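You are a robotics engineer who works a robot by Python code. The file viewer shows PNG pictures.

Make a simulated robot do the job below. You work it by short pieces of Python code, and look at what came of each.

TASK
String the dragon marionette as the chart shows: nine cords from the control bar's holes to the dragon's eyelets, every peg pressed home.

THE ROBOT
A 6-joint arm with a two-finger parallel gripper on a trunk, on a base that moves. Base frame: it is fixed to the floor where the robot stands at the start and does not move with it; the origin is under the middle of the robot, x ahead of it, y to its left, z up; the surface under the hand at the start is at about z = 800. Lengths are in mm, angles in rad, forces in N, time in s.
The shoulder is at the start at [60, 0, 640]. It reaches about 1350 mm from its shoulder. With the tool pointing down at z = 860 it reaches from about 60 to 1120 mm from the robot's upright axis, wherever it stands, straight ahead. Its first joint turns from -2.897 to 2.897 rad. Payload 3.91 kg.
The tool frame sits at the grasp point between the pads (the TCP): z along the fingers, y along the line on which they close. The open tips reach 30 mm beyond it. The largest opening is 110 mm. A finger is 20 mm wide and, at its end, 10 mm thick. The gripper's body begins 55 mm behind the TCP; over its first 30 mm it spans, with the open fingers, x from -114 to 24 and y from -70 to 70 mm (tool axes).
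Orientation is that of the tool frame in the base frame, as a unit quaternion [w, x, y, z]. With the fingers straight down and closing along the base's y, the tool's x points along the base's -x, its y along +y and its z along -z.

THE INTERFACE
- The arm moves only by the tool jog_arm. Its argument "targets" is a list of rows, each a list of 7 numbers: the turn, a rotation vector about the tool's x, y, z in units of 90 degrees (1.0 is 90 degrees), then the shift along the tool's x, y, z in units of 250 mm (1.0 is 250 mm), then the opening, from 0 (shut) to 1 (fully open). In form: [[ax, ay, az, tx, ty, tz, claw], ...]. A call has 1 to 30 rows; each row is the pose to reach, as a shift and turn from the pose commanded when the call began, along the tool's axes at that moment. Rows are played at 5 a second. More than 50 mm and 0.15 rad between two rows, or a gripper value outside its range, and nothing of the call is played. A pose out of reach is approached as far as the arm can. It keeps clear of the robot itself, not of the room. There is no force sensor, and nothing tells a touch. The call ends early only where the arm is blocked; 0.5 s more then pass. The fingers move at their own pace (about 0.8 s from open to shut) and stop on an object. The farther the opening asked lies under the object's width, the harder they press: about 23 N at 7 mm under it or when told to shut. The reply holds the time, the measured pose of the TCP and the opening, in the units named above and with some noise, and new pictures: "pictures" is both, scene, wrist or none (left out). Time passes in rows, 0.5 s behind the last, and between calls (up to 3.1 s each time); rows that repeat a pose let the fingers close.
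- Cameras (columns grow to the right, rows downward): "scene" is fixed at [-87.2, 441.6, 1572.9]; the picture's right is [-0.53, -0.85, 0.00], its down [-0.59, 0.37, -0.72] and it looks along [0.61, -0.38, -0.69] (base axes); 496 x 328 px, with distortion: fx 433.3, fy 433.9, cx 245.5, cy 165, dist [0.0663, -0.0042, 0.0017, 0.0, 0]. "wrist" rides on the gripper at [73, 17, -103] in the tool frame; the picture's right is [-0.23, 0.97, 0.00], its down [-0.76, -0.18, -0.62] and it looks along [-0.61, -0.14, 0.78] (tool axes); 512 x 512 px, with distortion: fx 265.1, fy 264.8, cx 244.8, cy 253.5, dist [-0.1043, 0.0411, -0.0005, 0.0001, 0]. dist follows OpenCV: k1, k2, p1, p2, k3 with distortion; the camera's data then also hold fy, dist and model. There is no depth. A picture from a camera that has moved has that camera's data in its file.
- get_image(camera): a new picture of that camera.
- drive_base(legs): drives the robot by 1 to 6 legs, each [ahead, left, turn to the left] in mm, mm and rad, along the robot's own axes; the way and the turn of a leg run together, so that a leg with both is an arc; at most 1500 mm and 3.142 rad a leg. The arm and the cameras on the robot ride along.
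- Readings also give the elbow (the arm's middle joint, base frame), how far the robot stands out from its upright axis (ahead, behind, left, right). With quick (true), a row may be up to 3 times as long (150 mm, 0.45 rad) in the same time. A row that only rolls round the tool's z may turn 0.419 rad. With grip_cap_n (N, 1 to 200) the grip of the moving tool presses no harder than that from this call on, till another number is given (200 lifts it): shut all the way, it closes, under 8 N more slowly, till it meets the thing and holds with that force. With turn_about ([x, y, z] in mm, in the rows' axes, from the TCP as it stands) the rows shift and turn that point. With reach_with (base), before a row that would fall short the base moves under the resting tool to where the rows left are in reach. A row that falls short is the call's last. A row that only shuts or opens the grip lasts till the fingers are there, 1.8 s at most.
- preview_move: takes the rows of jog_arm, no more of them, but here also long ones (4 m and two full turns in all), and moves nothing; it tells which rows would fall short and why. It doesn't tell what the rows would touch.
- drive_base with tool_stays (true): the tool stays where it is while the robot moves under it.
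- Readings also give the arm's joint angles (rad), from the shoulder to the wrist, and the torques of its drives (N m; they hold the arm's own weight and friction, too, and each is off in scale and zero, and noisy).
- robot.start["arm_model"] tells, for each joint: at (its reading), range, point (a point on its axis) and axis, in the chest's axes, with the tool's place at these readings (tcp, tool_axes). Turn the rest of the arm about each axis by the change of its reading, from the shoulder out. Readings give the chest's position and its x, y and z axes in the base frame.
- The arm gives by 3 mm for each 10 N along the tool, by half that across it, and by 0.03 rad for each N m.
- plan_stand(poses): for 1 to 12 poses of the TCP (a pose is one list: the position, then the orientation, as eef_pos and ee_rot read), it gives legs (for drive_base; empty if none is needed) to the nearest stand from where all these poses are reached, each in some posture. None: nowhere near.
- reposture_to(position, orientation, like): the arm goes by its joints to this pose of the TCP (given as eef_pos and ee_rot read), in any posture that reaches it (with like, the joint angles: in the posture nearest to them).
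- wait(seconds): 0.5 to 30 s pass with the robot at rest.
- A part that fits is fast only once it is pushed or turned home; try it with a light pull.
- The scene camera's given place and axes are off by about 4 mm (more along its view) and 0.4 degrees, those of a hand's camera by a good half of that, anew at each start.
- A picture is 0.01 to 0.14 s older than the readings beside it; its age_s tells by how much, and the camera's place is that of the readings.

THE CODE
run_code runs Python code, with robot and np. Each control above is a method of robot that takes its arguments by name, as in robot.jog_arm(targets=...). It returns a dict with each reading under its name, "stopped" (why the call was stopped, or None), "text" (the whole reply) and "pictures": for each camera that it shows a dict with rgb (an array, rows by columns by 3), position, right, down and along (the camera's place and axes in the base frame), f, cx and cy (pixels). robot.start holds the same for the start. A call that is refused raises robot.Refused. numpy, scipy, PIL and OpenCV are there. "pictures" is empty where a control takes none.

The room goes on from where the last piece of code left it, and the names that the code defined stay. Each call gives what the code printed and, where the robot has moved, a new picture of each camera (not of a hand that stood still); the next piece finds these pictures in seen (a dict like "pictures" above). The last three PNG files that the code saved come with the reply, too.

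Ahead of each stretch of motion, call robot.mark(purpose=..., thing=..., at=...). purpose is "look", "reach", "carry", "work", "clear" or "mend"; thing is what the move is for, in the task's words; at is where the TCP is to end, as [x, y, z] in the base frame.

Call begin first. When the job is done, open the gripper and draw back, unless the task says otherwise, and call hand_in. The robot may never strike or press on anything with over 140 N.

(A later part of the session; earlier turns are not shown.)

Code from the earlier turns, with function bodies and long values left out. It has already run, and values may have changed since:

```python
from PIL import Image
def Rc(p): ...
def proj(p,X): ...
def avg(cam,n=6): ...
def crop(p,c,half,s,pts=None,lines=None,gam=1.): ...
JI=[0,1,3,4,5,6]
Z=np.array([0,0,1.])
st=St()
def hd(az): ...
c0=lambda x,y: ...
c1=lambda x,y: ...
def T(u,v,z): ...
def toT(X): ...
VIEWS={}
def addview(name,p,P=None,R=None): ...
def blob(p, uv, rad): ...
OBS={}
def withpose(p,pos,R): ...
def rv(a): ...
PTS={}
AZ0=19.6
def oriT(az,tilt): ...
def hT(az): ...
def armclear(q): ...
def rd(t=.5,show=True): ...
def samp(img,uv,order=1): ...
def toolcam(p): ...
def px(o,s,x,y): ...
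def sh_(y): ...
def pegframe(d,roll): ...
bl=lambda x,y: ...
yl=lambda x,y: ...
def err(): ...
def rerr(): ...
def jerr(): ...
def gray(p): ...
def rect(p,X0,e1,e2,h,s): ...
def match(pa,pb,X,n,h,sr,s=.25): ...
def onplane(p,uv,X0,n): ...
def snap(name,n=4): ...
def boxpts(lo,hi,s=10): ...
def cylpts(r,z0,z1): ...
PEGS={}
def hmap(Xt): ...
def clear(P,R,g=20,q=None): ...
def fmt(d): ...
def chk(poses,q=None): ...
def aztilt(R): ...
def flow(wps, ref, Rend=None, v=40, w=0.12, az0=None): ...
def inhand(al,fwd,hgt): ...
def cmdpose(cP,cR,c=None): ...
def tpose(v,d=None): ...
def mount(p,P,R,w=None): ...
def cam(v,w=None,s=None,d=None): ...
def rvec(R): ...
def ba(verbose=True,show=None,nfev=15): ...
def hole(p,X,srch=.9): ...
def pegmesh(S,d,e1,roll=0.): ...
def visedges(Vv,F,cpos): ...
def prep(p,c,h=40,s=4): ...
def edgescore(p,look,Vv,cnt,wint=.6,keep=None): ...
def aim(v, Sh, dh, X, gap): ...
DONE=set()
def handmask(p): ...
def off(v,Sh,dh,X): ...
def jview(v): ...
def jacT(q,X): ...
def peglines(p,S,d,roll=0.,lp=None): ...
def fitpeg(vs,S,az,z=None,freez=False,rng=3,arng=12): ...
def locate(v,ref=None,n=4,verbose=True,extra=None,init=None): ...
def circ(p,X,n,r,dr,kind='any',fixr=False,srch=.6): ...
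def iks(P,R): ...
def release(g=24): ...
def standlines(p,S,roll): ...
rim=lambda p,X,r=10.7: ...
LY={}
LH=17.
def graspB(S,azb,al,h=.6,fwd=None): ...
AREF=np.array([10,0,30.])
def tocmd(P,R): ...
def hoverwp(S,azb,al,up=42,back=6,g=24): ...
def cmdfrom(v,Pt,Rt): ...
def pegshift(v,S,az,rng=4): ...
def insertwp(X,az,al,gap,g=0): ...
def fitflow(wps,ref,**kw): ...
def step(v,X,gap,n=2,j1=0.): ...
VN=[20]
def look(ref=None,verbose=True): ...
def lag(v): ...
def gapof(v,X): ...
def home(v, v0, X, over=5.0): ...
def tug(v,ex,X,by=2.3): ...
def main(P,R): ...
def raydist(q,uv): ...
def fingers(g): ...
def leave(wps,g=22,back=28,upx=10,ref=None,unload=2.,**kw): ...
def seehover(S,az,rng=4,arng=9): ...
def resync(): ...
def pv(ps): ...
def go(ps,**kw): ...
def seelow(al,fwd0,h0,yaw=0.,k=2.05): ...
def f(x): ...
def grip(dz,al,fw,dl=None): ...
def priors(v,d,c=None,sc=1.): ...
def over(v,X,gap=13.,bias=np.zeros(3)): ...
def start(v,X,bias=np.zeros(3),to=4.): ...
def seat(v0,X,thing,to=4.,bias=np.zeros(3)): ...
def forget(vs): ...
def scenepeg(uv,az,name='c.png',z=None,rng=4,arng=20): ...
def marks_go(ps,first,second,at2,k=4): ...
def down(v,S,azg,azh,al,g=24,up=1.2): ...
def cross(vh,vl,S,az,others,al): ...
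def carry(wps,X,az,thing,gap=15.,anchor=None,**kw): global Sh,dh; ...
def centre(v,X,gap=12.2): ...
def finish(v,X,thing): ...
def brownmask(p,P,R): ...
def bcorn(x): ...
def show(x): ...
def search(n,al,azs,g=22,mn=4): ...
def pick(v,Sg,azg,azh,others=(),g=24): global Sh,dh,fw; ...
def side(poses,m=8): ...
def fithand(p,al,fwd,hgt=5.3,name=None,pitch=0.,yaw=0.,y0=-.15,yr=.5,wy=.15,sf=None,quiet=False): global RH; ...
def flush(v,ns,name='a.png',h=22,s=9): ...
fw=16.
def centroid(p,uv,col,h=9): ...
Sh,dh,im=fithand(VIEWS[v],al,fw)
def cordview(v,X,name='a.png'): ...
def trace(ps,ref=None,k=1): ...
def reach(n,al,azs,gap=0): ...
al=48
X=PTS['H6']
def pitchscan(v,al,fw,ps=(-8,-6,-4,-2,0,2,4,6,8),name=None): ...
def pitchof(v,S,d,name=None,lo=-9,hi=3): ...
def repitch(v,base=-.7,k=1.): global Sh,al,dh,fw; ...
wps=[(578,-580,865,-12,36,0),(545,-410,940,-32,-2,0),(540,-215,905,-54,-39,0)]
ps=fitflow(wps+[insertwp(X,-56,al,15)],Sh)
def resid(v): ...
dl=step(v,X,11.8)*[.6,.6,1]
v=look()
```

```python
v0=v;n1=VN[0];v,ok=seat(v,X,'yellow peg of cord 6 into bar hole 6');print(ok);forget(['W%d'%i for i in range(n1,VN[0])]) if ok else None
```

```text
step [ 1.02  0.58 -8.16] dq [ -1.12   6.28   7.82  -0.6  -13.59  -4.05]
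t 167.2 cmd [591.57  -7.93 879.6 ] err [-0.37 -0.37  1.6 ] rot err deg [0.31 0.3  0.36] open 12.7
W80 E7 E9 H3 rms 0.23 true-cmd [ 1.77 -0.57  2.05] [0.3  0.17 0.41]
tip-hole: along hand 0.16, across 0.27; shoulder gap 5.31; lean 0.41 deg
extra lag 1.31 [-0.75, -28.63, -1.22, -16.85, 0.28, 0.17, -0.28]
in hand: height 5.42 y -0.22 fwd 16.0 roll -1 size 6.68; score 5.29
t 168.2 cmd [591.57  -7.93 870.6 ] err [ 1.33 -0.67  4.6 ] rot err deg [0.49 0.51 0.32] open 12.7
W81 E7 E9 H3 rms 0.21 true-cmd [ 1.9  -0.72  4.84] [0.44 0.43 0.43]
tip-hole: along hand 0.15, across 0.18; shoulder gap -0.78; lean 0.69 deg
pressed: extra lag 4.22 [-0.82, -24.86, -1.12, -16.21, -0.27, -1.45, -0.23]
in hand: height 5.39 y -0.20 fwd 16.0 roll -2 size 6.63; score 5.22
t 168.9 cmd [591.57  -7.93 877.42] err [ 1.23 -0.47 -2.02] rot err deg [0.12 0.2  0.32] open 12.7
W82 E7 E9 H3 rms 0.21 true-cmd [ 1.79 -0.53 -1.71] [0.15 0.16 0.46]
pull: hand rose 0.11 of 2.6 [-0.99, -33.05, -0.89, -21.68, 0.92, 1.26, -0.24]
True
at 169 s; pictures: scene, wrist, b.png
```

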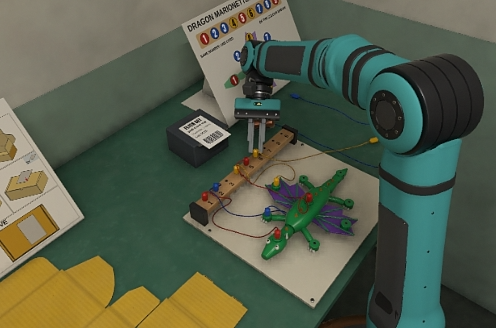

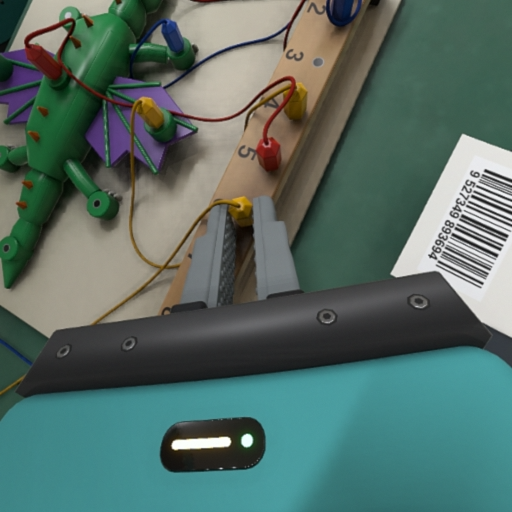

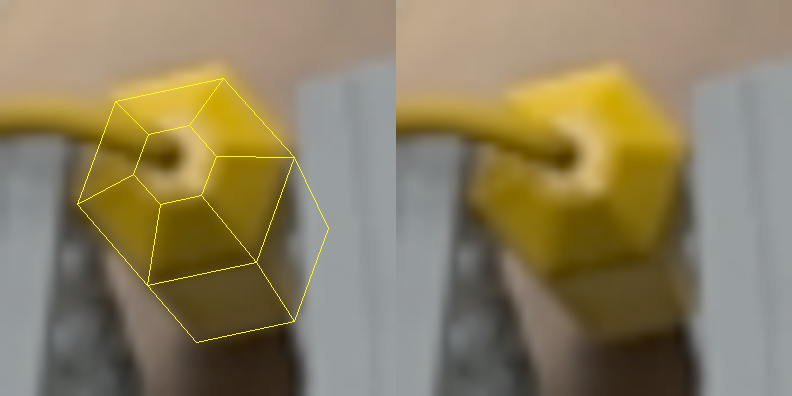

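```python
DONE.add('H6'); PEGS['h6']=(542.3,-188.1,868,7)
Sg,azg=scenepeg((374,140),-130)
Sn=avg('scene',10);Image.fromarray(crop(Sn,(330,150),(80,50),9,gam=.65)[0]).save('a.png')
for al_ in (48,50):
  for a in (-150,-140,-130,-120):
    P,R=graspB(Sg,a+AZ0,al_);m=main(P,R)
    if m is None: print(a,iks(P,R));continue
    q=np.zeros(7);q[JI]=m[0];print(al_,a,m,'ua %.0f'%armclear(q),fmt(clear(P,R,24,q)))
```

```text
peg [ 351.93 -480.5   805.9 ] -120.96437495689588
48 -150 (array([ 0.34,  0.1 ,  2.05, -0.78,  1.43,  2.23]), 0.51) ua 120 body 43 box 87 brown 114 cam 27 flange 69 stalk 49 fing 0 arm 95
48 -140 (array([ 0.32,  0.05,  2.11, -0.85,  1.32,  2.15]), 0.45) ua 127 body 43 box 87 brown 114 cam 27 flange 69 stalk 49 fing 0 arm 73
48 -130 (array([ 0.32, -0.  ,  2.17, -0.92,  1.21,  2.06]), 0.4) ua 134 body 43 box 87 brown 114 cam 27 flange 69 stalk 49 fing 0 arm 73
48 -120 (array([ 0.32, -0.05,  2.22, -0.98,  1.09,  1.97]), 0.34) ua 141 body 43 box 87 brown 114 cam 20 flange 69 stalk 42 fing 0 arm 96
50 -150 (array([ 0.33,  0.1 ,  2.06, -0.8 ,  1.44,  2.25]), 0.51) ua 119 body 40 box 85 brown 114 cam 22 flange 65 stalk 44 fing 0 arm 89
50 -140 (array([ 0.32,  0.06,  2.12, -0.88,  1.34,  2.17]), 0.45) ua 126 body 40 box 85 brown 114 cam 22 flange 65 stalk 44 fing 0 arm 52
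50 -130 (array([ 0.31,  0.  ,  2.18, -0.95,  1.23,  2.08]), 0.39) ua 133 body 40 box 85 brown 114 cam 22 flange 65 stalk 44 fing 0 arm 67
50 -120 (array([ 0.31, -0.05,  2.23, -1.02,  1.1 ,  2.  ]), 0.33) ua 140 body 40 box 85 brown 114 cam 15 flange 65 stalk 37 fing 0 arm 90
at 169 s; pictures: c.png, a.png
```

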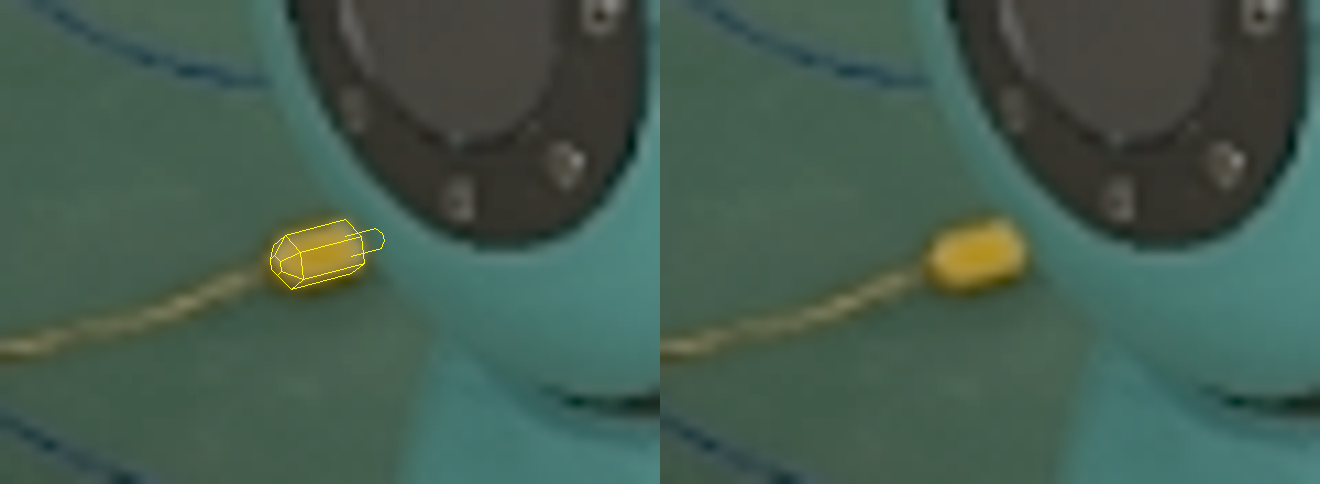

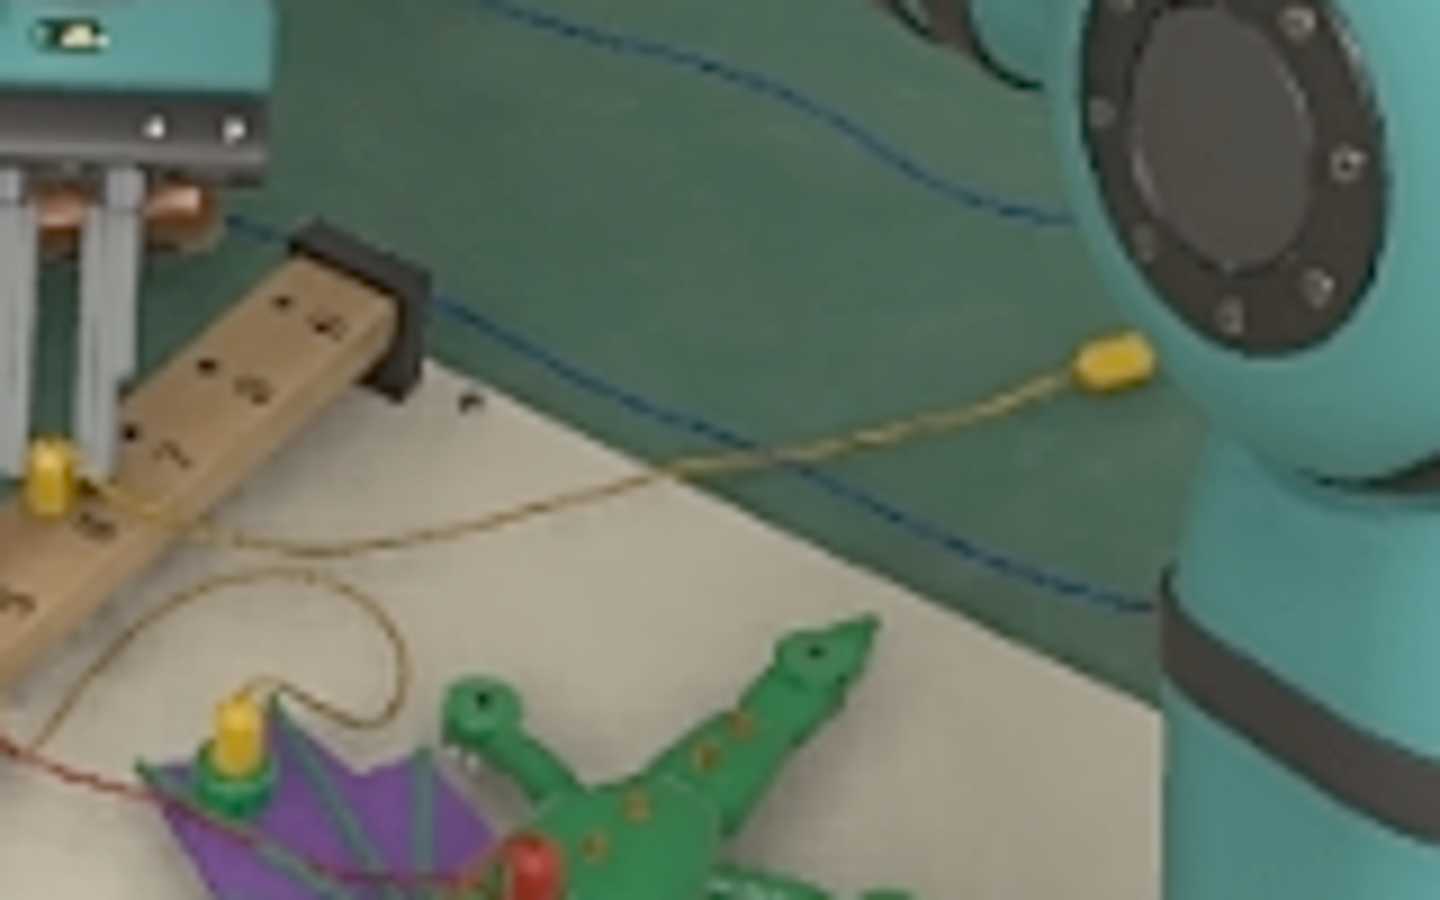

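```python
al=50;azh=-120+AZ0
hw=hoverwp(Sg,azh,al,g=26)
ps=leave([(535,-270,915,-66,-26,24),(440,-400,915,-98,18,26),hw],back=32,upx=3);print(chk(ps[2:]));trace(ps,AREF)
```

```text
n 19 q [ 0.3  -0.09  2.18 -0.98  1.16  1.93] margin 0.12 upperarm 104 maxdq 0.16 | body 58 box 97 brown 35 cam 56 flange 104 stalk 77 fing 6 arm 131
[ 539. -182.  861.] [-56. -45.] [0.15 0.17 1.86 0.35 1.83 0.45] 
[ 539. -182.  861.] [-56. -45.] [0.15 0.17 1.86 0.35 1.83 0.45] 
[ 546. -190.  874.] [-56. -45.] [0.15 0.17 1.82 0.35 1.85 0.46] 
[ 551. -213.  895.] [-57. -44.] [0.18 0.18 1.77 0.34 1.89 0.46] 
[ 546. -236.  907.] [-60. -38.] [0.21 0.15 1.76 0.3  1.83 0.48] 
[ 541. -254.  913.] [-63. -31.] [0.23 0.11 1.76 0.27 1.75 0.51] 
[ 534. -272.  915.] [-66. -25.] [0.25 0.08 1.77 0.23 1.67 0.54] 
[ 526. -291.  915.] [-70. -19.] [0.28 0.04 1.79 0.19 1.59 0.58] 
[ 515. -310.  915.] [-74. -14.] [0.3  0.01 1.81 0.15 1.51 0.63] 
[ 503. -328.  915.] [-78.  -8.] [ 0.31 -0.02  1.84  0.09  1.43  0.69] 
[ 490. -345.  915.] [-82.  -3.] [ 0.33 -0.05  1.86  0.03  1.36  0.76] 
[ 477. -361.  915.] [-87.   3.] [ 0.34 -0.08  1.89 -0.04  1.3   0.84] 
[ 463. -376.  915.] [-91.   8.] [ 0.34 -0.11  1.92 -0.12  1.24  0.94] 
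[ 449. -391.  915.] [-95.  14.] [ 0.34 -0.13  1.95 -0.22  1.19  1.04] 
[ 436. -404.  915.] [-99.  20.] [ 0.34 -0.14  1.97 -0.33  1.16  1.16] 
[ 423. -417.  909.] [-103.   25.] [ 0.33 -0.15  2.   -0.45  1.13  1.29] 
[ 409. -429.  898.] [-107.   31.] [ 0.32 -0.15  2.04 -0.57  1.11  1.43] 
[ 395. -440.  883.] [-111.   37.] [ 0.31 -0.14  2.09 -0.7   1.1   1.58] 
[ 381. -450.  865.] [-115.   43.] [ 0.3  -0.12  2.13 -0.83  1.12  1.74] 
[ 369. -459.  849.] [-118.   48.] [ 0.3  -0.1   2.17 -0.93  1.14  1.87] 
[ 363. -462.  841.] [-120.   50.] [ 0.3  -0.09  2.18 -0.98  1.16  1.93]
at 169 s; pictures: none, as the robot has not moved
```

```python
r=marks_go(ps,'the yellow peg in bar hole 6','second peg of yellow cord 6',graspB(Sg,azh,al)[0])
v,Sg,azg=seehover(Sg,azg,rng=5,arng=12)
```

```text
t 173.7 cmd [ 500.12 -297.4   868.43] err [ 3.28 -0.5   1.77] rot err deg [ 0.02 -0.2   0.2 ] open 24.7
W83 peg [ 351.24 -481.36  805.9 ] az -121.3 shift [-0.69 -0.86  0.  ]
at 174 s; pictures: scene, wrist, b.png
```

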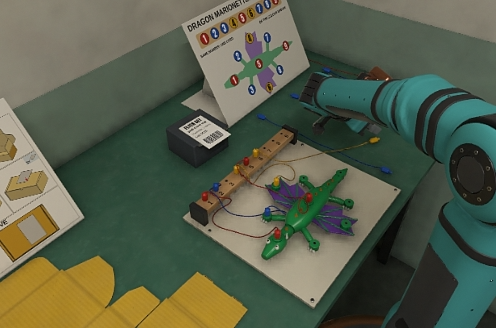

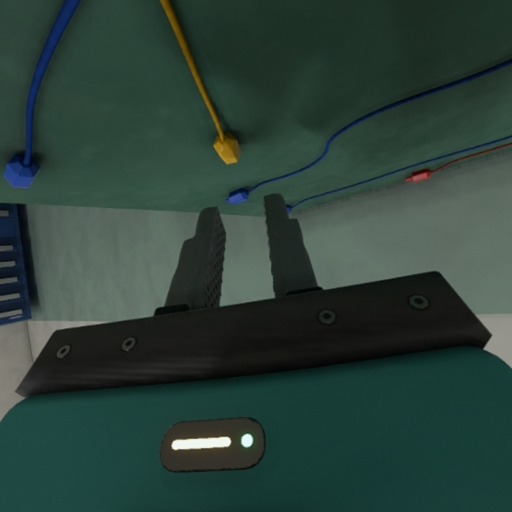

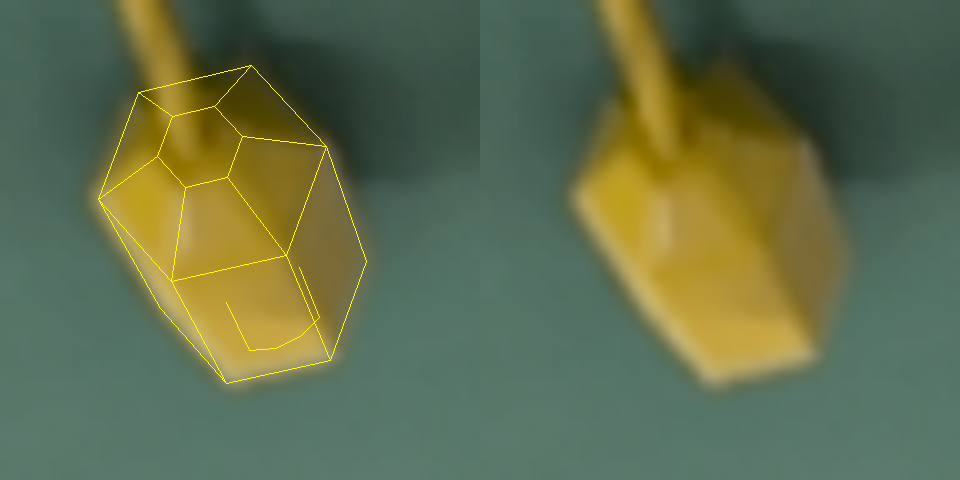

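```python
azh=azg
ok=pick(v,Sg,azg,azh,others=('b1n',));print(ok,st.last['opening'],Sh,dh,fw)
if ok: pitchof('W%d'%(VN[0]-1),Sh,dh,name='a.png')
print(toT(LY['b1n'][0]),LY['b1n'][1]-AZ0)
```

```text
n 4 q [ 0.31 -0.05  2.23 -1.01  1.12  2.01] margin 0.34 upperarm 140 maxdq 0.03 | body 40 box 85 brown 115 cam 15 flange 65 stalk 44 fing 1 arm 90
t 175.0 cmd [ 496.01 -304.72  827.66] err [-0.31  0.12  2.54] rot err deg [ 0.06 -0.15  0.15] open 24.7
in hand: height 2.80 y 1.44 fwd 15.3 roll 1 size 6.88; score 5.22
hand higher than planned by 2.31; fwd est 19.5; mid y 1.44
cross: fwd 15.7 height 2.9; worst px 0.1
t 175.6 cmd [ 496.01 -304.72  825.23] err [1.09 0.22 3.77] rot err deg [ 0.06 -0.08  0.29] open 12.7
in hand: height 3.82 y -0.06 fwd 15.7 roll 2 size 6.67; score 4.84
True 12.7 [-3.05 -0.06 39.6 ] [-0.64  0.    0.77] 15.745659160513295
W85 pitch -0.8 [12.  8.  4.  3.  4.  7. 12. 21. 29. 26. 11.  9. 14.]
[ 270.44 -385.59  805.91] 181.03260351600304
at 176 s; pictures: scene, wrist, c.png, b.png, a.png
```

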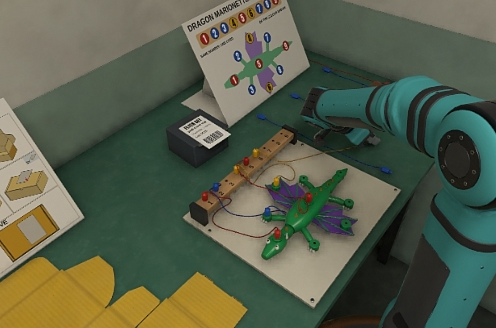

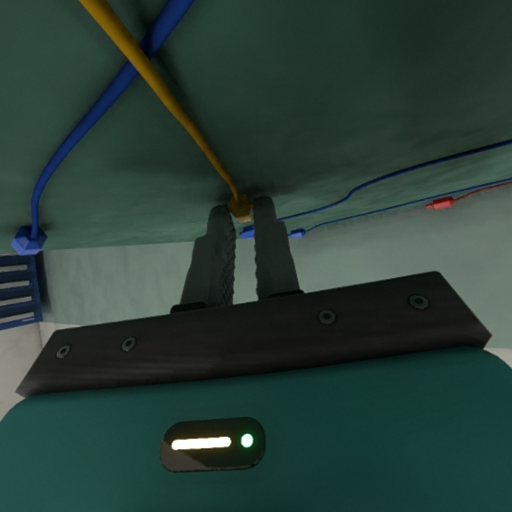

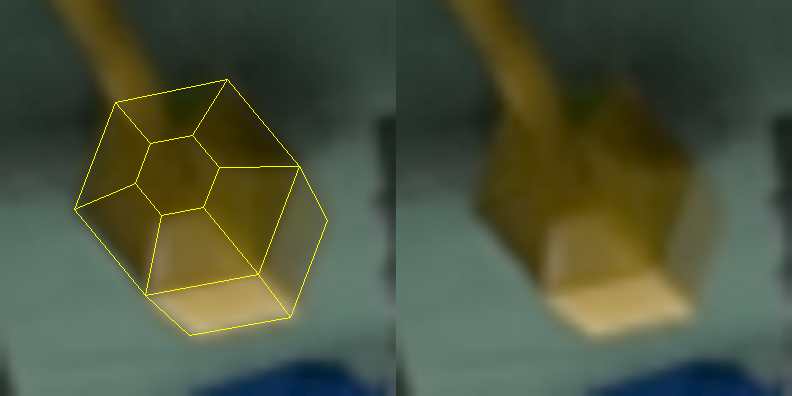

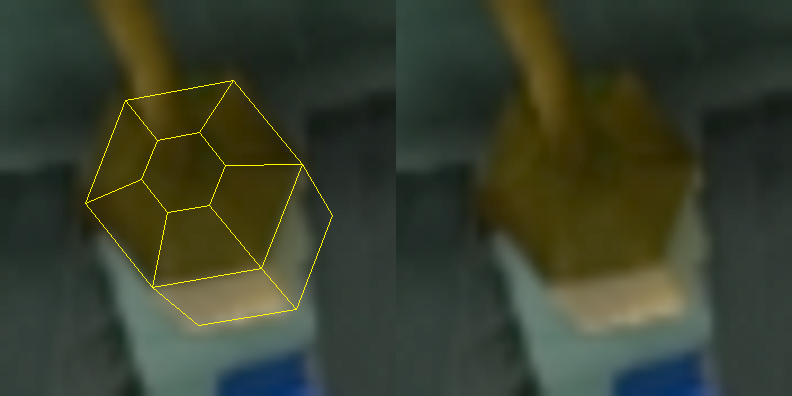

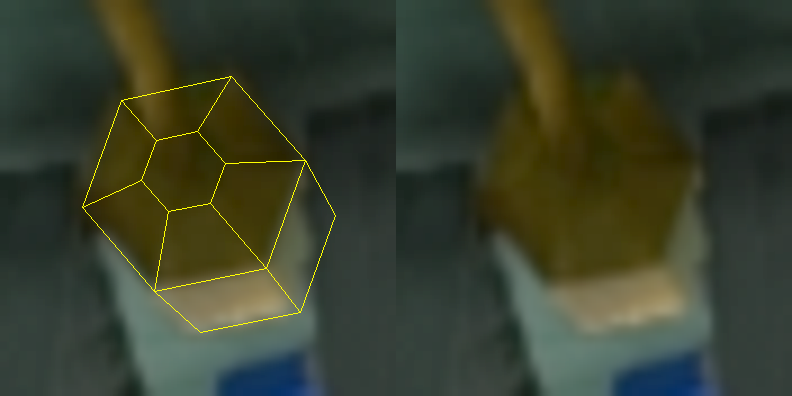

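```python
X=PTS['E6']
wps=[(350,-465,865,-121,40,0),(300,-335,965,-120,8,0),(272,-190,990,-118,-25,0),(266,-148,915,-118,-39,0)]
ps=fitflow(wps+[insertwp(X,-118,al,15)],Sh);print(chk(ps),fmt(side(ps)));trace(ps)
print([round(np.linalg.norm(P+R@(Sh-dh*20)-PTS['H6']-Z*20)) for P,R,g in ps])
```

```text
n 17 q [ 0.75 -0.48  2.4   0.56  1.65  0.89] margin 0.16 upperarm 142 maxdq 0.15 | body 56 box 94 brown 35 cam 34 flange 82 stalk 62 fing 14 arm 109 body 56 box 94 brown 35 cam 33 flange 81 stalk 55
[ 349. -479.  817.] [-121.   48.] [ 0.32 -0.06  2.21 -0.96  1.12  1.95] 
[ 350. -472.  846.] [-121.   44.] [ 0.33 -0.1   2.16 -0.85  1.14  1.83] 
[ 349. -457.  879.] [-121.   37.] [ 0.36 -0.15  2.1  -0.7   1.18  1.68] 
[ 340. -433.  906.] [-121.   30.] [ 0.38 -0.2   2.07 -0.55  1.22  1.56] 
[ 327. -405.  929.] [-120.   23.] [ 0.41 -0.25  2.04 -0.42  1.29  1.46] 
[ 314. -374.  949.] [-120.   17.] [ 0.44 -0.3   2.03 -0.29  1.35  1.37] 
[ 302. -343.  963.] [-120.   10.] [ 0.47 -0.35  2.02 -0.17  1.42  1.3 ] 
[ 295. -312.  971.] [-120.    3.] [ 0.51 -0.38  2.02 -0.05  1.48  1.24] 
[ 288. -281.  978.] [-119.   -4.] [ 0.54 -0.41  2.03  0.06  1.55  1.19] 
[ 282. -249.  984.] [-119.  -11.] [ 0.58 -0.44  2.04  0.17  1.62  1.15] 
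[ 276. -218.  988.] [-118.  -18.] [ 0.61 -0.47  2.07  0.28  1.68  1.12] 
[ 272. -191.  990.] [-118.  -25.] [ 0.65 -0.49  2.09  0.38  1.74  1.09] 
[ 269. -169.  972.] [-118.  -32.] [ 0.7  -0.5   2.16  0.47  1.77  1.05] 
[ 267. -153.  938.] [-118.  -37.] [ 0.73 -0.51  2.25  0.54  1.77  0.99] 
[ 266. -147.  901.] [-118.  -39.] [ 0.75 -0.5   2.32  0.56  1.73  0.94] 
[ 266. -146.  869.] [-118.  -40.] [ 0.75 -0.49  2.38  0.56  1.68  0.91] 
[ 266. -146.  853.] [-118.  -40.] [ 0.75 -0.48  2.4   0.56  1.65  0.89] 
[333, 324, 313, 303, 297, 294, 293, 291, 291, 294, 298, 303, 300, 292, 284, 280, 279]
at 176 s; pictures: none, as the robot has not moved
```

```python
wps=[(348,-465,865,-121,40,0),(292,-335,975,-120,8,0),(266,-190,1000,-118,-25,0),(265,-148,915,-118,-39,0)]
v=carry(wps,X,-118,'yellow cord 6, to the near wing eyelet',anchor=PTS['H6']);pitchof(v,Sh,dh);resid(v)
```

```text
n 17 q [ 0.75 -0.48  2.4   0.56  1.65  0.89] margin 0.16 upperarm 142 maxdq 0.15 | body 56 box 94 brown 35 cam 34 flange 83 stalk 62 fing 14 arm 110
farthest from anchor 334
t 179.6 cmd [296.33 -71.24 885.08] err [ 1.67 -1.46  2.02] rot err deg [-0.13 -0.15  0.06] open 12.7
W86 E7 E8 E3 rms 0.04 true-cmd [ 3.2  -1.96  1.15] [-0.19 -0.3   0.16]
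in hand: height 3.17 y -0.38 fwd 15.7 roll -7 size 6.98; score 5.74
tip-hole: along hand 0.92, across 3.29; shoulder gap 16.09; lean 0.28 deg
W86 pitch -3.8 [ 2.  3.  4.  7. 10. 13. 12.  8.  6.  5.  5.  5.  5.]
{'E7': [0.03, -0.07], 'E8': [-0.03, 0.03], 'E3': [0.03, 0.05]}
at 180 s; pictures: scene, wrist, b.png, a.png
```

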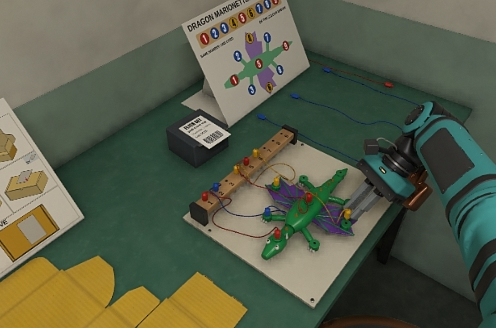

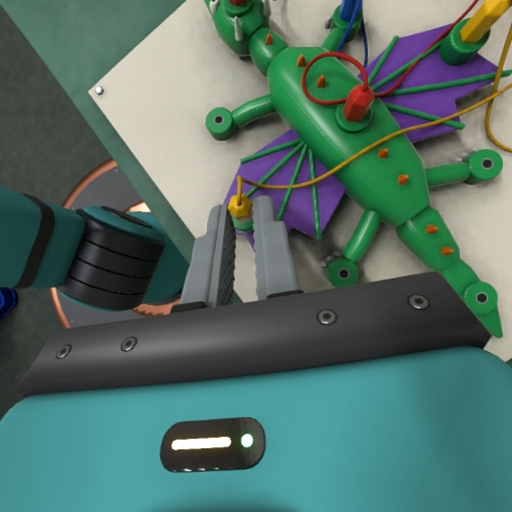

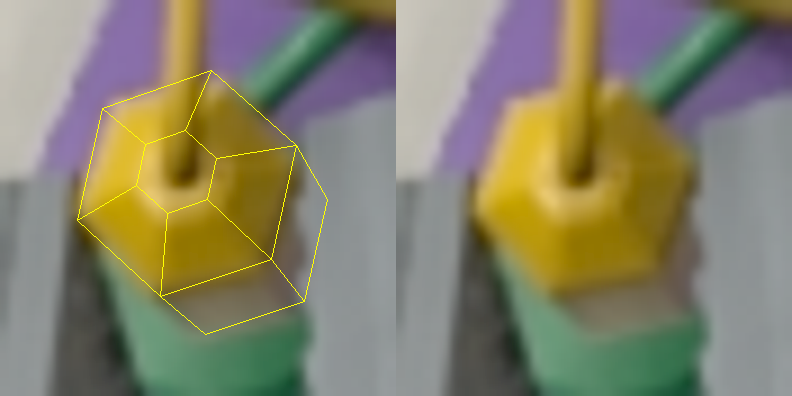

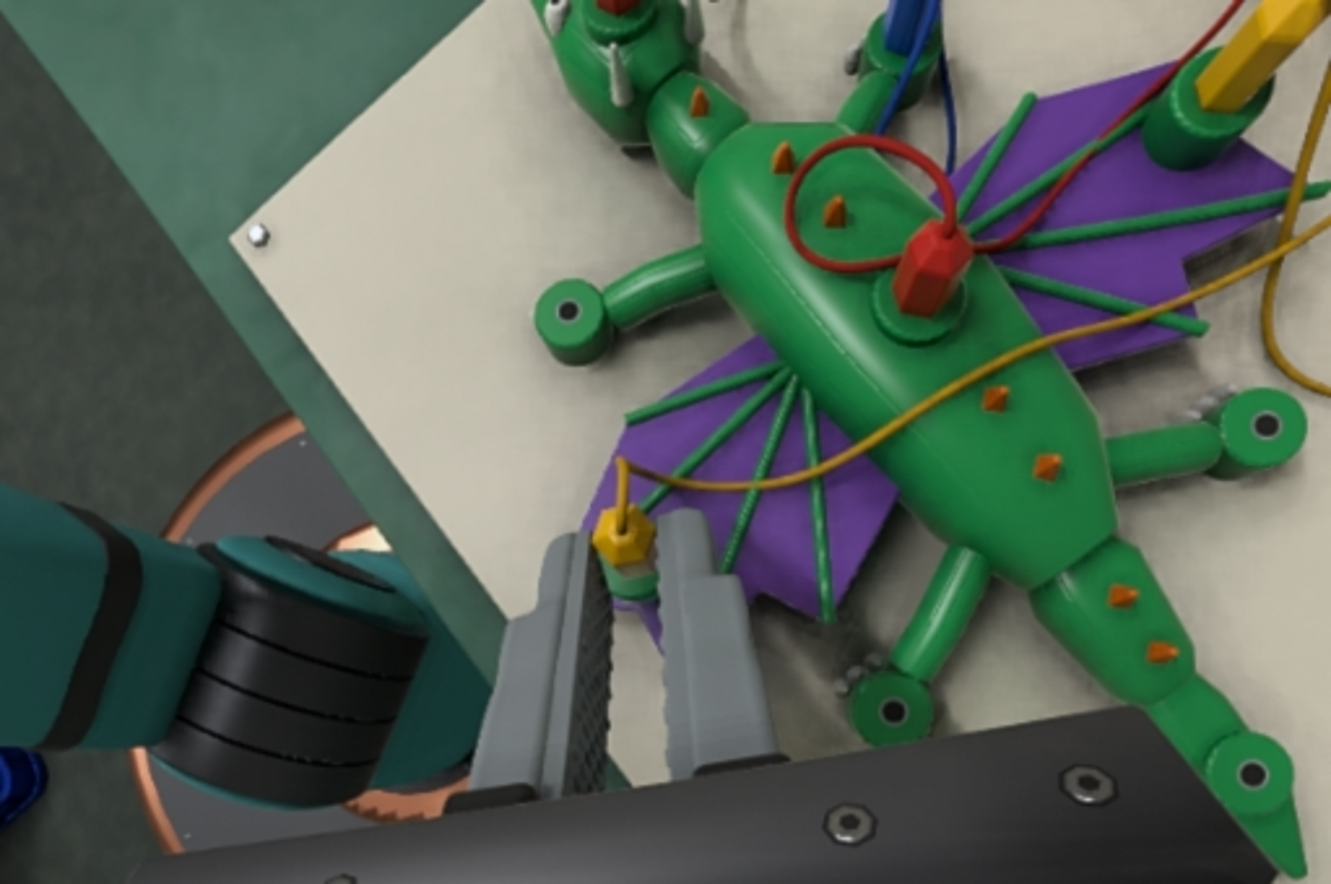

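```python
from collections import Counter
print(Counter(k[1] for k in OBS))
c=cam(v);uv,Xf,r_,s_=hole(c,PTS['E9'],.8);print('E9',uv,proj(c,PTS['E9']),r_,s_)
OBS[(v,'E9')]=uv
def ovl(v,S,d,roll=0,s=12):
    p=VIEWS[v];tc=mount(p,np.zeros(3),np.eye(3));Vv,F=pegmesh(S,d,np.array([0,1.,0]),roll);uv=proj(tc,Vv);c=proj(tc,S-d*12)
    return crop(p,c,(20,20),s,lines=[(uv[a],uv[b]) for a,b in visedges(Vv,F,tc['position'])],gam=.7)[0]
Y_=np.array([0,1.,0]);ims=[]
for h_,pt in[(3.8,0),(3.6,-2),(3.3,-3)]:
    S_,d_,n_=inhand(al,fw,h_);rear=S_-d_*LH-Y_*.2;d2=rv(Y_*np.radians(pt))@d_;ims.append(ovl(v,rear+d2*LH,d2))
Image.fromarray(np.hstack(ims)).save('a.png')
```

```text
Counter({'E7': 19, 'H3': 16, 'E2': 15, 'H6': 14, 'H7': 12, 'H5': 10, 'E3': 10, 'E5': 9, 'H2': 8, 'H8': 7, 'H9': 7, 'E9': 7, 'E8': 7, 'H4': 5, 'E6': 5, 'H1': 4, 'C1': 4, 'C3': 4, 'E4': 3, 'C6': 3, 'C9': 3, 'C5': 3, 'E1': 2, 'C2': 2, 'C4': 2, 'C7': 2, 'C8': 2})
E9 [481.5 297.5] [480.92 298.34] 2.865817111565204 70.25012090184264
at 180 s; pictures: a.png
```

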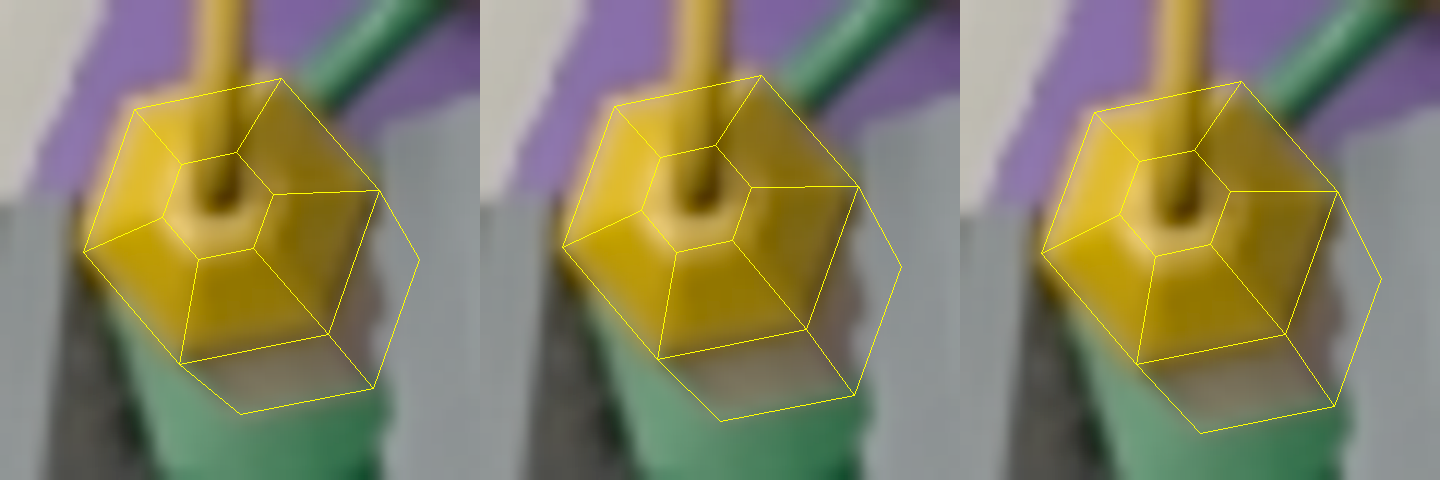

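```python
old={k:PTS[k].copy() for k in PTS}
ba(show=['W86','W77','W78','W68'])
print({k:np.round(toT(PTS[k])-toT(old[k]),2).tolist() for k in PTS if k[0] in 'EH'})
X=PTS['E6'];Sh,dh,_=inhand(al,fw,3.7);Sh=Sh-Y_*.2
off(v,Sh,dh,X)
```

```text
wrist [2.15 1.12 0.75] [-0.1   0.15 -0.06] scene [-1.4   3.29 -2.52] [-0.02 -0.29 -0.07] cmd [ 0.85 -0.11  1.94] [0.1  0.01 0.  ]
W68 5 rms 0.03 worst E7 0.05 true-read [-0.    0.16  0.68] true-cmd [ 0.59 -0.41 -0.11] [-0.04  0.08 -0.01]
W77 4 rms 0.03 worst E8 0.07 true-read [-0.16  0.88  1.3 ] true-cmd [ 1.35  0.73 -0.43] [0.16 0.03 0.22]
W78 4 rms 0.01 worst E8 0.03 true-read [-0.26  0.86  1.04] true-cmd [-0.17 -0.56 -0.24] [0.07 0.01 0.27]
W86 4 rms 0.03 worst E7 0.06 true-read [0.66 0.61 0.43] true-cmd [ 1.55 -1.2   0.71] [-0.22 -0.2   0.08]
E1 [358.41 -21.91 843.25] [0.39 0.5  1.28]
E2 [419.9  -71.95 822.17] [0.24 0.25 0.49]
E3 [296.19 -71.24 822.19] [0.32 0.31 0.51]
E4 [ 449.62 -146.13  839.56] [0.3  0.32 0.95]
E5 [ 357.68 -141.45  852.08] [0.26 0.26 0.48]
E6 [ 265.78 -145.03  840.04] [0.34 0.36 0.52]
E7 [ 419.12 -219.67  822.23] [0.26 0.27 0.49]
E8 [ 295.33 -218.96  822.1 ] [0.32 0.35 0.52]
E9 [ 356.83 -287.22  826.06] [0.32 0.36 0.51]
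H1 [543.09  -2.73 848.  ] [0.29 0.31 0.48]
H5 [ 542.28 -150.5   848.05] [0.26 0.25 0.47]
H9 [ 541.47 -298.21  847.98] [0.35 0.33 0.48]
{'E2': [-0.19, 0.69, 0.7], 'E4': [-0.22, 0.71, 0.69], 'E5': [-0.21, 0.71, 0.7], 'E7': [-0.24, 0.71, 0.6], 'E9': [-0.01, 1.35, 1.35], 'H1': [-0.19, 0.66, 0.59], 'H2': [-0.2, 0.67, 0.6], 'H3': [-0.2, 0.68, 0.62], 'H4': [-0.21, 0.68, 0.62], 'H5': [-0.23, 0.69, 0.63], 'H6': [-0.24, 0.69, 0.62], 'H7': [-0.24, 0.69, 0.62], 'H8': [-0.25, 0.7, 0.61], 'H9': [-0.26, 0.7, 0.6], 'E8': [-0.22, 0.78, 0.77], 'E3': [-0.19, 0.74, 0.86], 'E1': [-0.2, 0.68, 0.75], 'E6': [-0.09, 0.82, 0.84]}
tip-hole: along hand 1.24, across 3.14; shoulder gap 15.15; lean 0.22 deg
at 180 s; pictures: none, as the robot has not moved
```

```python
def centre(v,X,gap=12.2,k=.8):
    dl=step(v,X,gap)*[k,k,1];go([(st.P+dl*[.8,.8,.5],st.R,0),(st.P+dl,st.R,0)]);v2=look();o=off(v2,Sh,dh,X);return v2,np.hypot(*o[:2])
def seat(v0,X,thing,to=4.,bias=np.zeros(3)):
    robot.mark(purpose='work',thing=thing,at=(st.P-Z*gapof(v0,X)).tolist())
    v=start(v0,X,bias,to);ex=(lag(v)-lag(v0))[2]
    S1=fithand(VIEWS[v0],al,(Sh-AREF)@dh,sf=.7,quiet=True)[0];S2,_,im=fithand(VIEWS[v],al,(Sh-AREF)@dh,sf=.7,name='b.png')
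    if ex>3.6 or gapof(v,X)>7.6 or np.linalg.norm(S2-S1)>1.3: print('NOT IN?');return v,False
    v,ex=home(v,v0,X,over=5.8)
    if not(ex>3.3 and gapof(v,X)<3.): print('NOT HOME?');return v,False
    g0=gapof(v,X);v=tug(v,ex,X,2.6)
    return v,gapof(v,X)-g0<1.
v,ok=finish(v,X,'yellow peg of cord 6 into the near wing eyelet')
```

```text
step [-2.93  1.68 -2.95] dq [ 2.58 -5.07  8.44 -1.19 -1.57 -3.85]
t 180.4 cmd [293.98 -69.89 882.13] err [ 1.72 -0.41  1.77] rot err deg [-0.13 -0.15  0.06] open 12.7
W87 E7 E9 E8 E3 rms 0.03 true-cmd [ 1.95 -0.38  1.25] [-0.2  -0.16  0.12]
tip-hole: along hand -0.64, across 0.86; shoulder gap 12.75; lean 0.18 deg
step [-0.94 -0.51 -8.75] dq [  3.44   4.67  14.    -2.09 -14.15 -12.63]
t 181.4 cmd [293.04 -70.4  873.38] err [ 2.16 -1.    3.32] rot err deg [ 0.02 -0.49  0.02] open 12.7
W88 E7 E9 E8 E3 rms 0.03 true-cmd [ 1.55 -0.82  1.69] [-0.08 -0.43 -0.  ]
tip-hole: along hand 0.36, across -0.10; shoulder gap 4.50; lean 0.41 deg
extra lag 0.50 [-0.55, 2.79, -0.9, -15.94, -0.35, 0.73, -0.24]
in hand: height 3.85 y -0.14 fwd 15.7 roll 0 size 7.15; score 5.90
t 182.3 cmd [293.04 -70.4  863.58] err [ 2.26 -0.1   6.22] rot err deg [ 0.44 -0.42 -0.02] open 12.7
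W89 E8 E3 rms 0.02 true-cmd [ 1.48 -0.81  4.44] [ 0.37 -0.45 -0.07]
tip-hole: along hand 0.02, across -0.18; shoulder gap -2.37; lean 0.64 deg
pressed: extra lag 3.43 [0.21, 5.43, -1.28, -12.58, -1.83, -1.13, -0.24]
in hand: height 3.73 y -0.21 fwd 15.7 roll -1 size 7.14; score 5.96
t 183.0 cmd [293.04 -70.4  869.61] err [2.26 0.2  0.39] rot err deg [ 0.02 -0.44 -0.13] open 12.7
W90 E8 E3 rms 0.02 true-cmd [ 1.4  -0.47 -1.4 ] [-0.07 -0.39 -0.25]
pull: hand rose 0.01 of 2.6 [-0.86, 1.8, -0.77, -18.62, 0.04, 1.87, -0.24]
seated
at 183 s; pictures: scene, wrist, b.png
```

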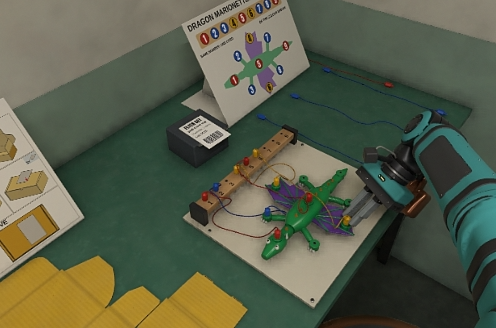

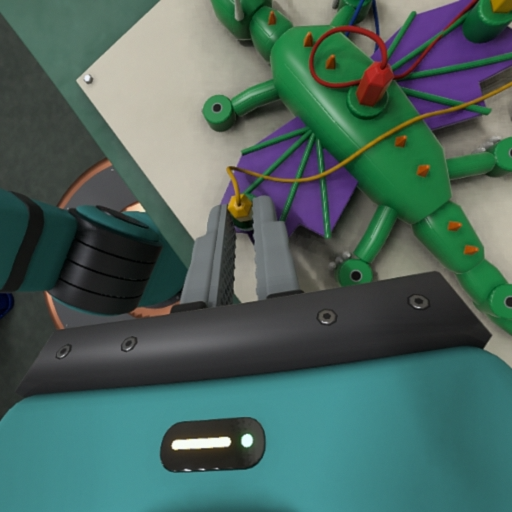

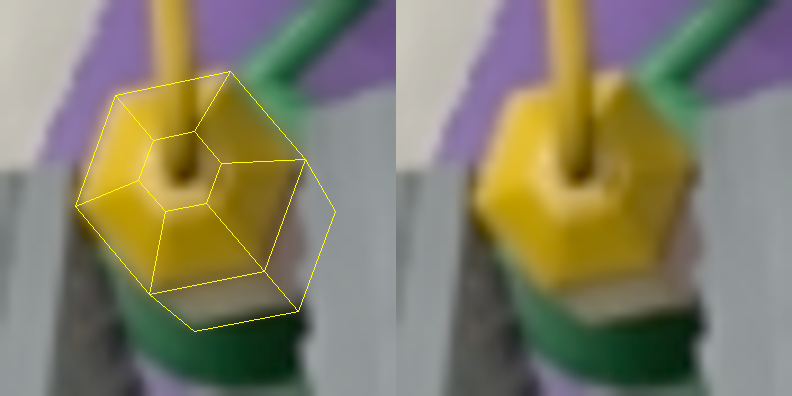

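```python
DONE.add('E6'); PEGS['e6']=(265.8,-145,861,7)
def seenin(S,lo=0):
    out=[]
    for k,p in VIEWS.items():
        if k[0]!='W' or int(k[1:])<lo: continue
        c=cam(k);Xc=(S-c['position'])@Rc(c)
        if Xc[2]<30 or np.hypot(*Xc[:2])/Xc[2]>1.4: continue
        uv=proj(c,S)
        if uv.min()<12 or uv.max()>500 or handmask(p)[int(uv[1]),int(uv[0])]: continue
        out.append((round(np.linalg.norm(Xc)),k))
    return sorted(out)
Sg=T(665,-369,805.9);L=seenin(Sg);print(L)
ims=[crop(cam(k),proj(cam(k),Sg-hT(0)*8),(18,18),10,lines=peglines(cam(k),Sg,hT(2)),gam=.7)[0] for _,k in L[:4]]
if ims: Image.fromarray(np.hstack(ims)).save('a.png')
for al_ in (44,46):
  for a in (0,4,8,12):
    P,R=graspB(Sg,a+AZ0,al_);print(al_,a,fmt(clear(P,R,24)),'|',fmt(side([(P,R,24/110)],5)))
```

```text
Traceback (most recent call last):
  File "code126", line 13, in <module>
    Sg=T(665,-369,805.9);L=seenin(Sg);print(L)
                           ~~~~~~^^^^
  File "code126", line 10, in seenin
    if uv.min()<12 or uv.max()>500 or handmask(p)[int(uv[1]),int(uv[0])]: continue
                                      ~~~~~~~~^^^
  File "code26", line 4, in handmask
    tc=mount(p,np.zeros(3),np.eye(3));m=np.zeros((512,512),np.uint8);g=p['g']
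                                                                       ~^^^^^
KeyError: 'g'
at 183 s; pictures: none, as the robot has not moved
```

```python
for k,p in VIEWS.items():
    if k[0]=='W': p.setdefault('g',30.)
L=seenin(Sg);print(L)
ims=[crop(cam(k),proj(cam(k),Sg-hT(0)*8),(18,18),10,lines=peglines(cam(k),Sg,hT(2)),gam=.7)[0] for _,k in L[:4]]
if ims: Image.fromarray(np.hstack(ims)).save('a.png')
for al_ in (44,46):
  for a in (0,4,8,12):
    P,R=graspB(Sg,a+AZ0,al_);print(al_,a,fmt(clear(P,R,24)),'|',fmt(side([(P,R,24/110)],5)))
```

```text
[(181, 'W4'), (181, 'W5'), (184, 'W3'), (207, 'W2'), (423, 'W6'), (500, 'W1'), (525, 'W50')]
44 0 body 21 box 90 brown 113 cam 32 flange 37 stalk 59 fing 0 | body 12 box 90 brown 113 cam -12 flange 37 stalk 52
44 4 body 21 box 90 brown 113 cam 36 flange 44 stalk 59 fing 0 | body 12 box 90 brown 113 cam 33 flange 44 stalk 59
44 8 body 12 box 90 brown 113 cam 37 flange 78 stalk 59 fing 0 | body 12 box 90 brown 113 cam 37 flange 53 stalk 59
44 12 body 12 box 90 brown 113 cam 37 flange 78 stalk 59 fing 0 | body 4 box 90 brown 113 cam 37 flange 78 stalk 59
46 0 body 17 box 88 brown 114 cam 27 flange 33 stalk 54 fing 0 | body 9 box 88 brown 114 cam -16 flange 33 stalk 47
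46 4 body 9 box 88 brown 114 cam 31 flange 41 stalk 54 fing 0 | body 9 box 88 brown 114 cam 29 flange 41 stalk 54
46 8 body 9 box 88 brown 114 cam 32 flange 73 stalk 54 fing 0 | body 1 box 88 brown 114 cam 32 flange 49 stalk 54
46 12 body 32 box 88 brown 114 cam 32 flange 73 stalk 54 fing 0 | body 1 box 88 brown 114 cam 32 flange 73 stalk 54
at 183 s; pictures: a.png
```

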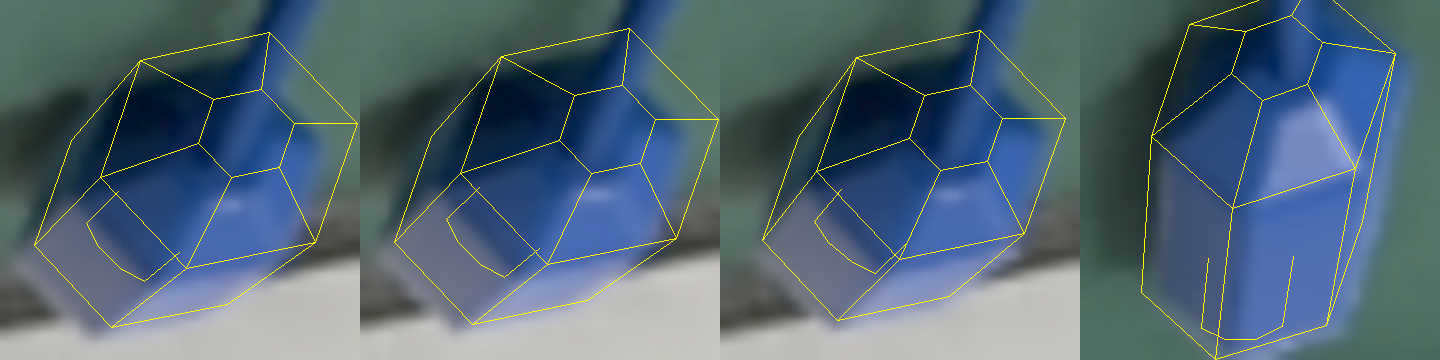

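```python
Sg,azg=fitpeg(['W2','W4'],Sg,AZ0+2,rng=4,arng=9);print(toT(Sg),azg-AZ0)
Image.fromarray(np.hstack([crop(cam(k),proj(cam(k),Sg-hT(0)*8),(22,22),10,lines=peglines(cam(k),Sg,hd(azg)),gam=.7)[0] for k in('W2','W4')])).save('a.png')
for al_ in (45,):
  for a in (2,4,6,8):
    P,R=graspB(Sg,a+AZ0,al_);print(al_,a,fmt(clear(P,R,24)),'|',fmt(side([(P,R,24/110)],5)))
al=45;azh=5+AZ0
hw=hoverwp(Sg,azh,al,g=26)
ps=leave([(300,-215,950,-98,-30,24),(520,-350,950,-35,18,26),(620,-372,885,-3,39,26),hw],back=26,upx=14);print(chk(ps[2:]),fmt(side(ps[2:])));trace(ps,AREF)
```

```text
[ 668.42 -367.45  805.9 ] 7.752624932410146
45 2 body 19 box 89 brown 114 cam 31 flange 35 stalk 56 fing 0 | body 19 box 89 brown 114 cam -14 flange 35 stalk 56
45 4 body 19 box 89 brown 114 cam 31 flange 42 stalk 56 fing 0 | body 11 box 89 brown 114 cam 31 flange 35 stalk 56
45 6 body 19 box 89 brown 114 cam 34 flange 51 stalk 56 fing 0 | body 11 box 89 brown 114 cam 33 flange 42 stalk 56
45 8 body 19 box 89 brown 114 cam 34 flange 75 stalk 56 fing 0 | body 11 box 89 brown 114 cam 34 flange 51 stalk 56
n 24 q [ 0.36  0.02  2.04  0.91  0.69 -1.41] margin 0.16 upperarm 131 maxdq 0.25 | body 51 box 91 brown 37 cam 75 flange 92 stalk 97 fing 2 arm 144 body 43 box 91 brown 32 cam 71 flange 75 stalk 97
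[ 265. -141.  851.] [-118.  -40.] [ 0.75 -0.47  2.43  0.56  1.62  0.86] 
[ 265. -141.  851.] [-118.  -40.] [ 0.75 -0.47  2.43  0.56  1.62  0.86] 
[ 260. -146.  866.] [-118.  -40.] [ 0.78 -0.48  2.41  0.55  1.66  0.86] 
[ 258. -161.  894.] [-117.  -40.] [ 0.8  -0.46  2.35  0.53  1.71  0.86] 
[ 269. -181.  923.] [-112.  -37.] [ 0.75 -0.42  2.25  0.48  1.74  0.84] 
[ 283. -197.  940.] [-106.  -34.] [ 0.69 -0.38  2.18  0.43  1.76  0.81] 
[ 297. -212.  950.] [-99. -31.] [ 0.63 -0.34  2.12  0.37  1.76  0.76] 
[ 313. -227.  950.] [-93. -27.] [ 0.57 -0.31  2.08  0.31  1.73  0.71] 
[ 330. -243.  950.] [-87. -23.] [ 0.52 -0.28  2.04  0.25  1.7   0.65] 
[ 349. -257.  950.] [-82. -19.] [ 0.47 -0.25  2.01  0.19  1.65  0.6 ] 
[ 369. -272.  950.] [-76. -15.] [ 0.43 -0.23  1.98  0.13  1.61  0.55] 
[ 389. -285.  950.] [-71. -10.] [ 0.39 -0.21  1.95  0.08  1.55  0.49] 
[ 410. -298.  950.] [-65.  -6.] [ 0.36 -0.19  1.93  0.04  1.49  0.43] 
[ 430. -310.  950.] [-60.  -1.] [ 0.33 -0.18  1.92  0.01  1.42  0.37] 
[ 451. -322.  950.] [-54.   3.] [ 0.31 -0.17  1.91 -0.02  1.34  0.3 ] 
[ 472. -332.  950.] [-49.   8.] [ 0.29 -0.16  1.9  -0.03  1.27  0.22] 
[ 492. -340.  950.] [-43.  12.] [ 0.28 -0.15  1.9  -0.03  1.18  0.13] 
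[ 512. -347.  950.] [-37.  16.] [ 0.28 -0.15  1.9  -0.01  1.1   0.03] 
[ 531. -353.  949.] [-32.  20.] [ 0.28 -0.14  1.91  0.03  1.02 -0.08] 
[ 550. -359.  943.] [-26.  24.] [ 0.29 -0.13  1.92  0.09  0.94 -0.22] 
[ 568. -364.  932.] [-20.  28.] [ 0.3  -0.11  1.94  0.18  0.86 -0.38] 
[ 587. -368.  918.] [-14.  32.] [ 0.31 -0.09  1.96  0.31  0.79 -0.58] 
[ 605. -371.  901.] [-8. 36.] [ 0.33 -0.07  1.98  0.46  0.73 -0.8 ] 
[ 623. -372.  881.] [-2. 40.] [ 0.35 -0.03  2.    0.64  0.7  -1.05] 
[ 638. -371.  856.] [ 3. 43.] [ 0.36  0.    2.03  0.82  0.69 -1.29] 
[ 645. -370.  841.] [ 5. 45.] [ 0.36  0.02  2.04  0.91  0.69 -1.41]
at 183 s; pictures: a.png
```

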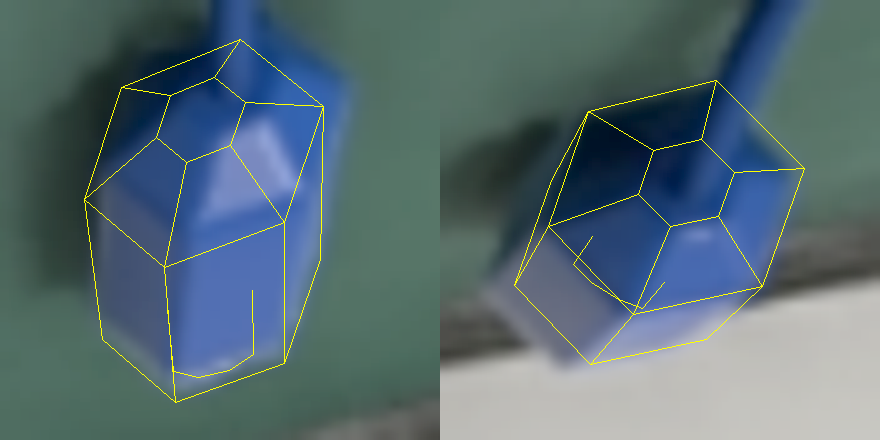

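```python
r=marks_go(ps,'the yellow peg in the near wing','first peg of blue cord 7',graspB(Sg,azh,al)[0])
v,Sg,azg=seehover(Sg,AZ0+2,rng=5,arng=10)
```

```text
t 188.9 cmd [ 718.83 -137.71  869.25] err [1.07 0.21 0.15] rot err deg [ 0.02  0.01 -0.22] open 24.4
W91 peg [ 668.02 -367.35  805.9 ] az 2.1 shift [-0.4  0.1  0. ]
at 189 s; pictures: scene, wrist, b.png
```

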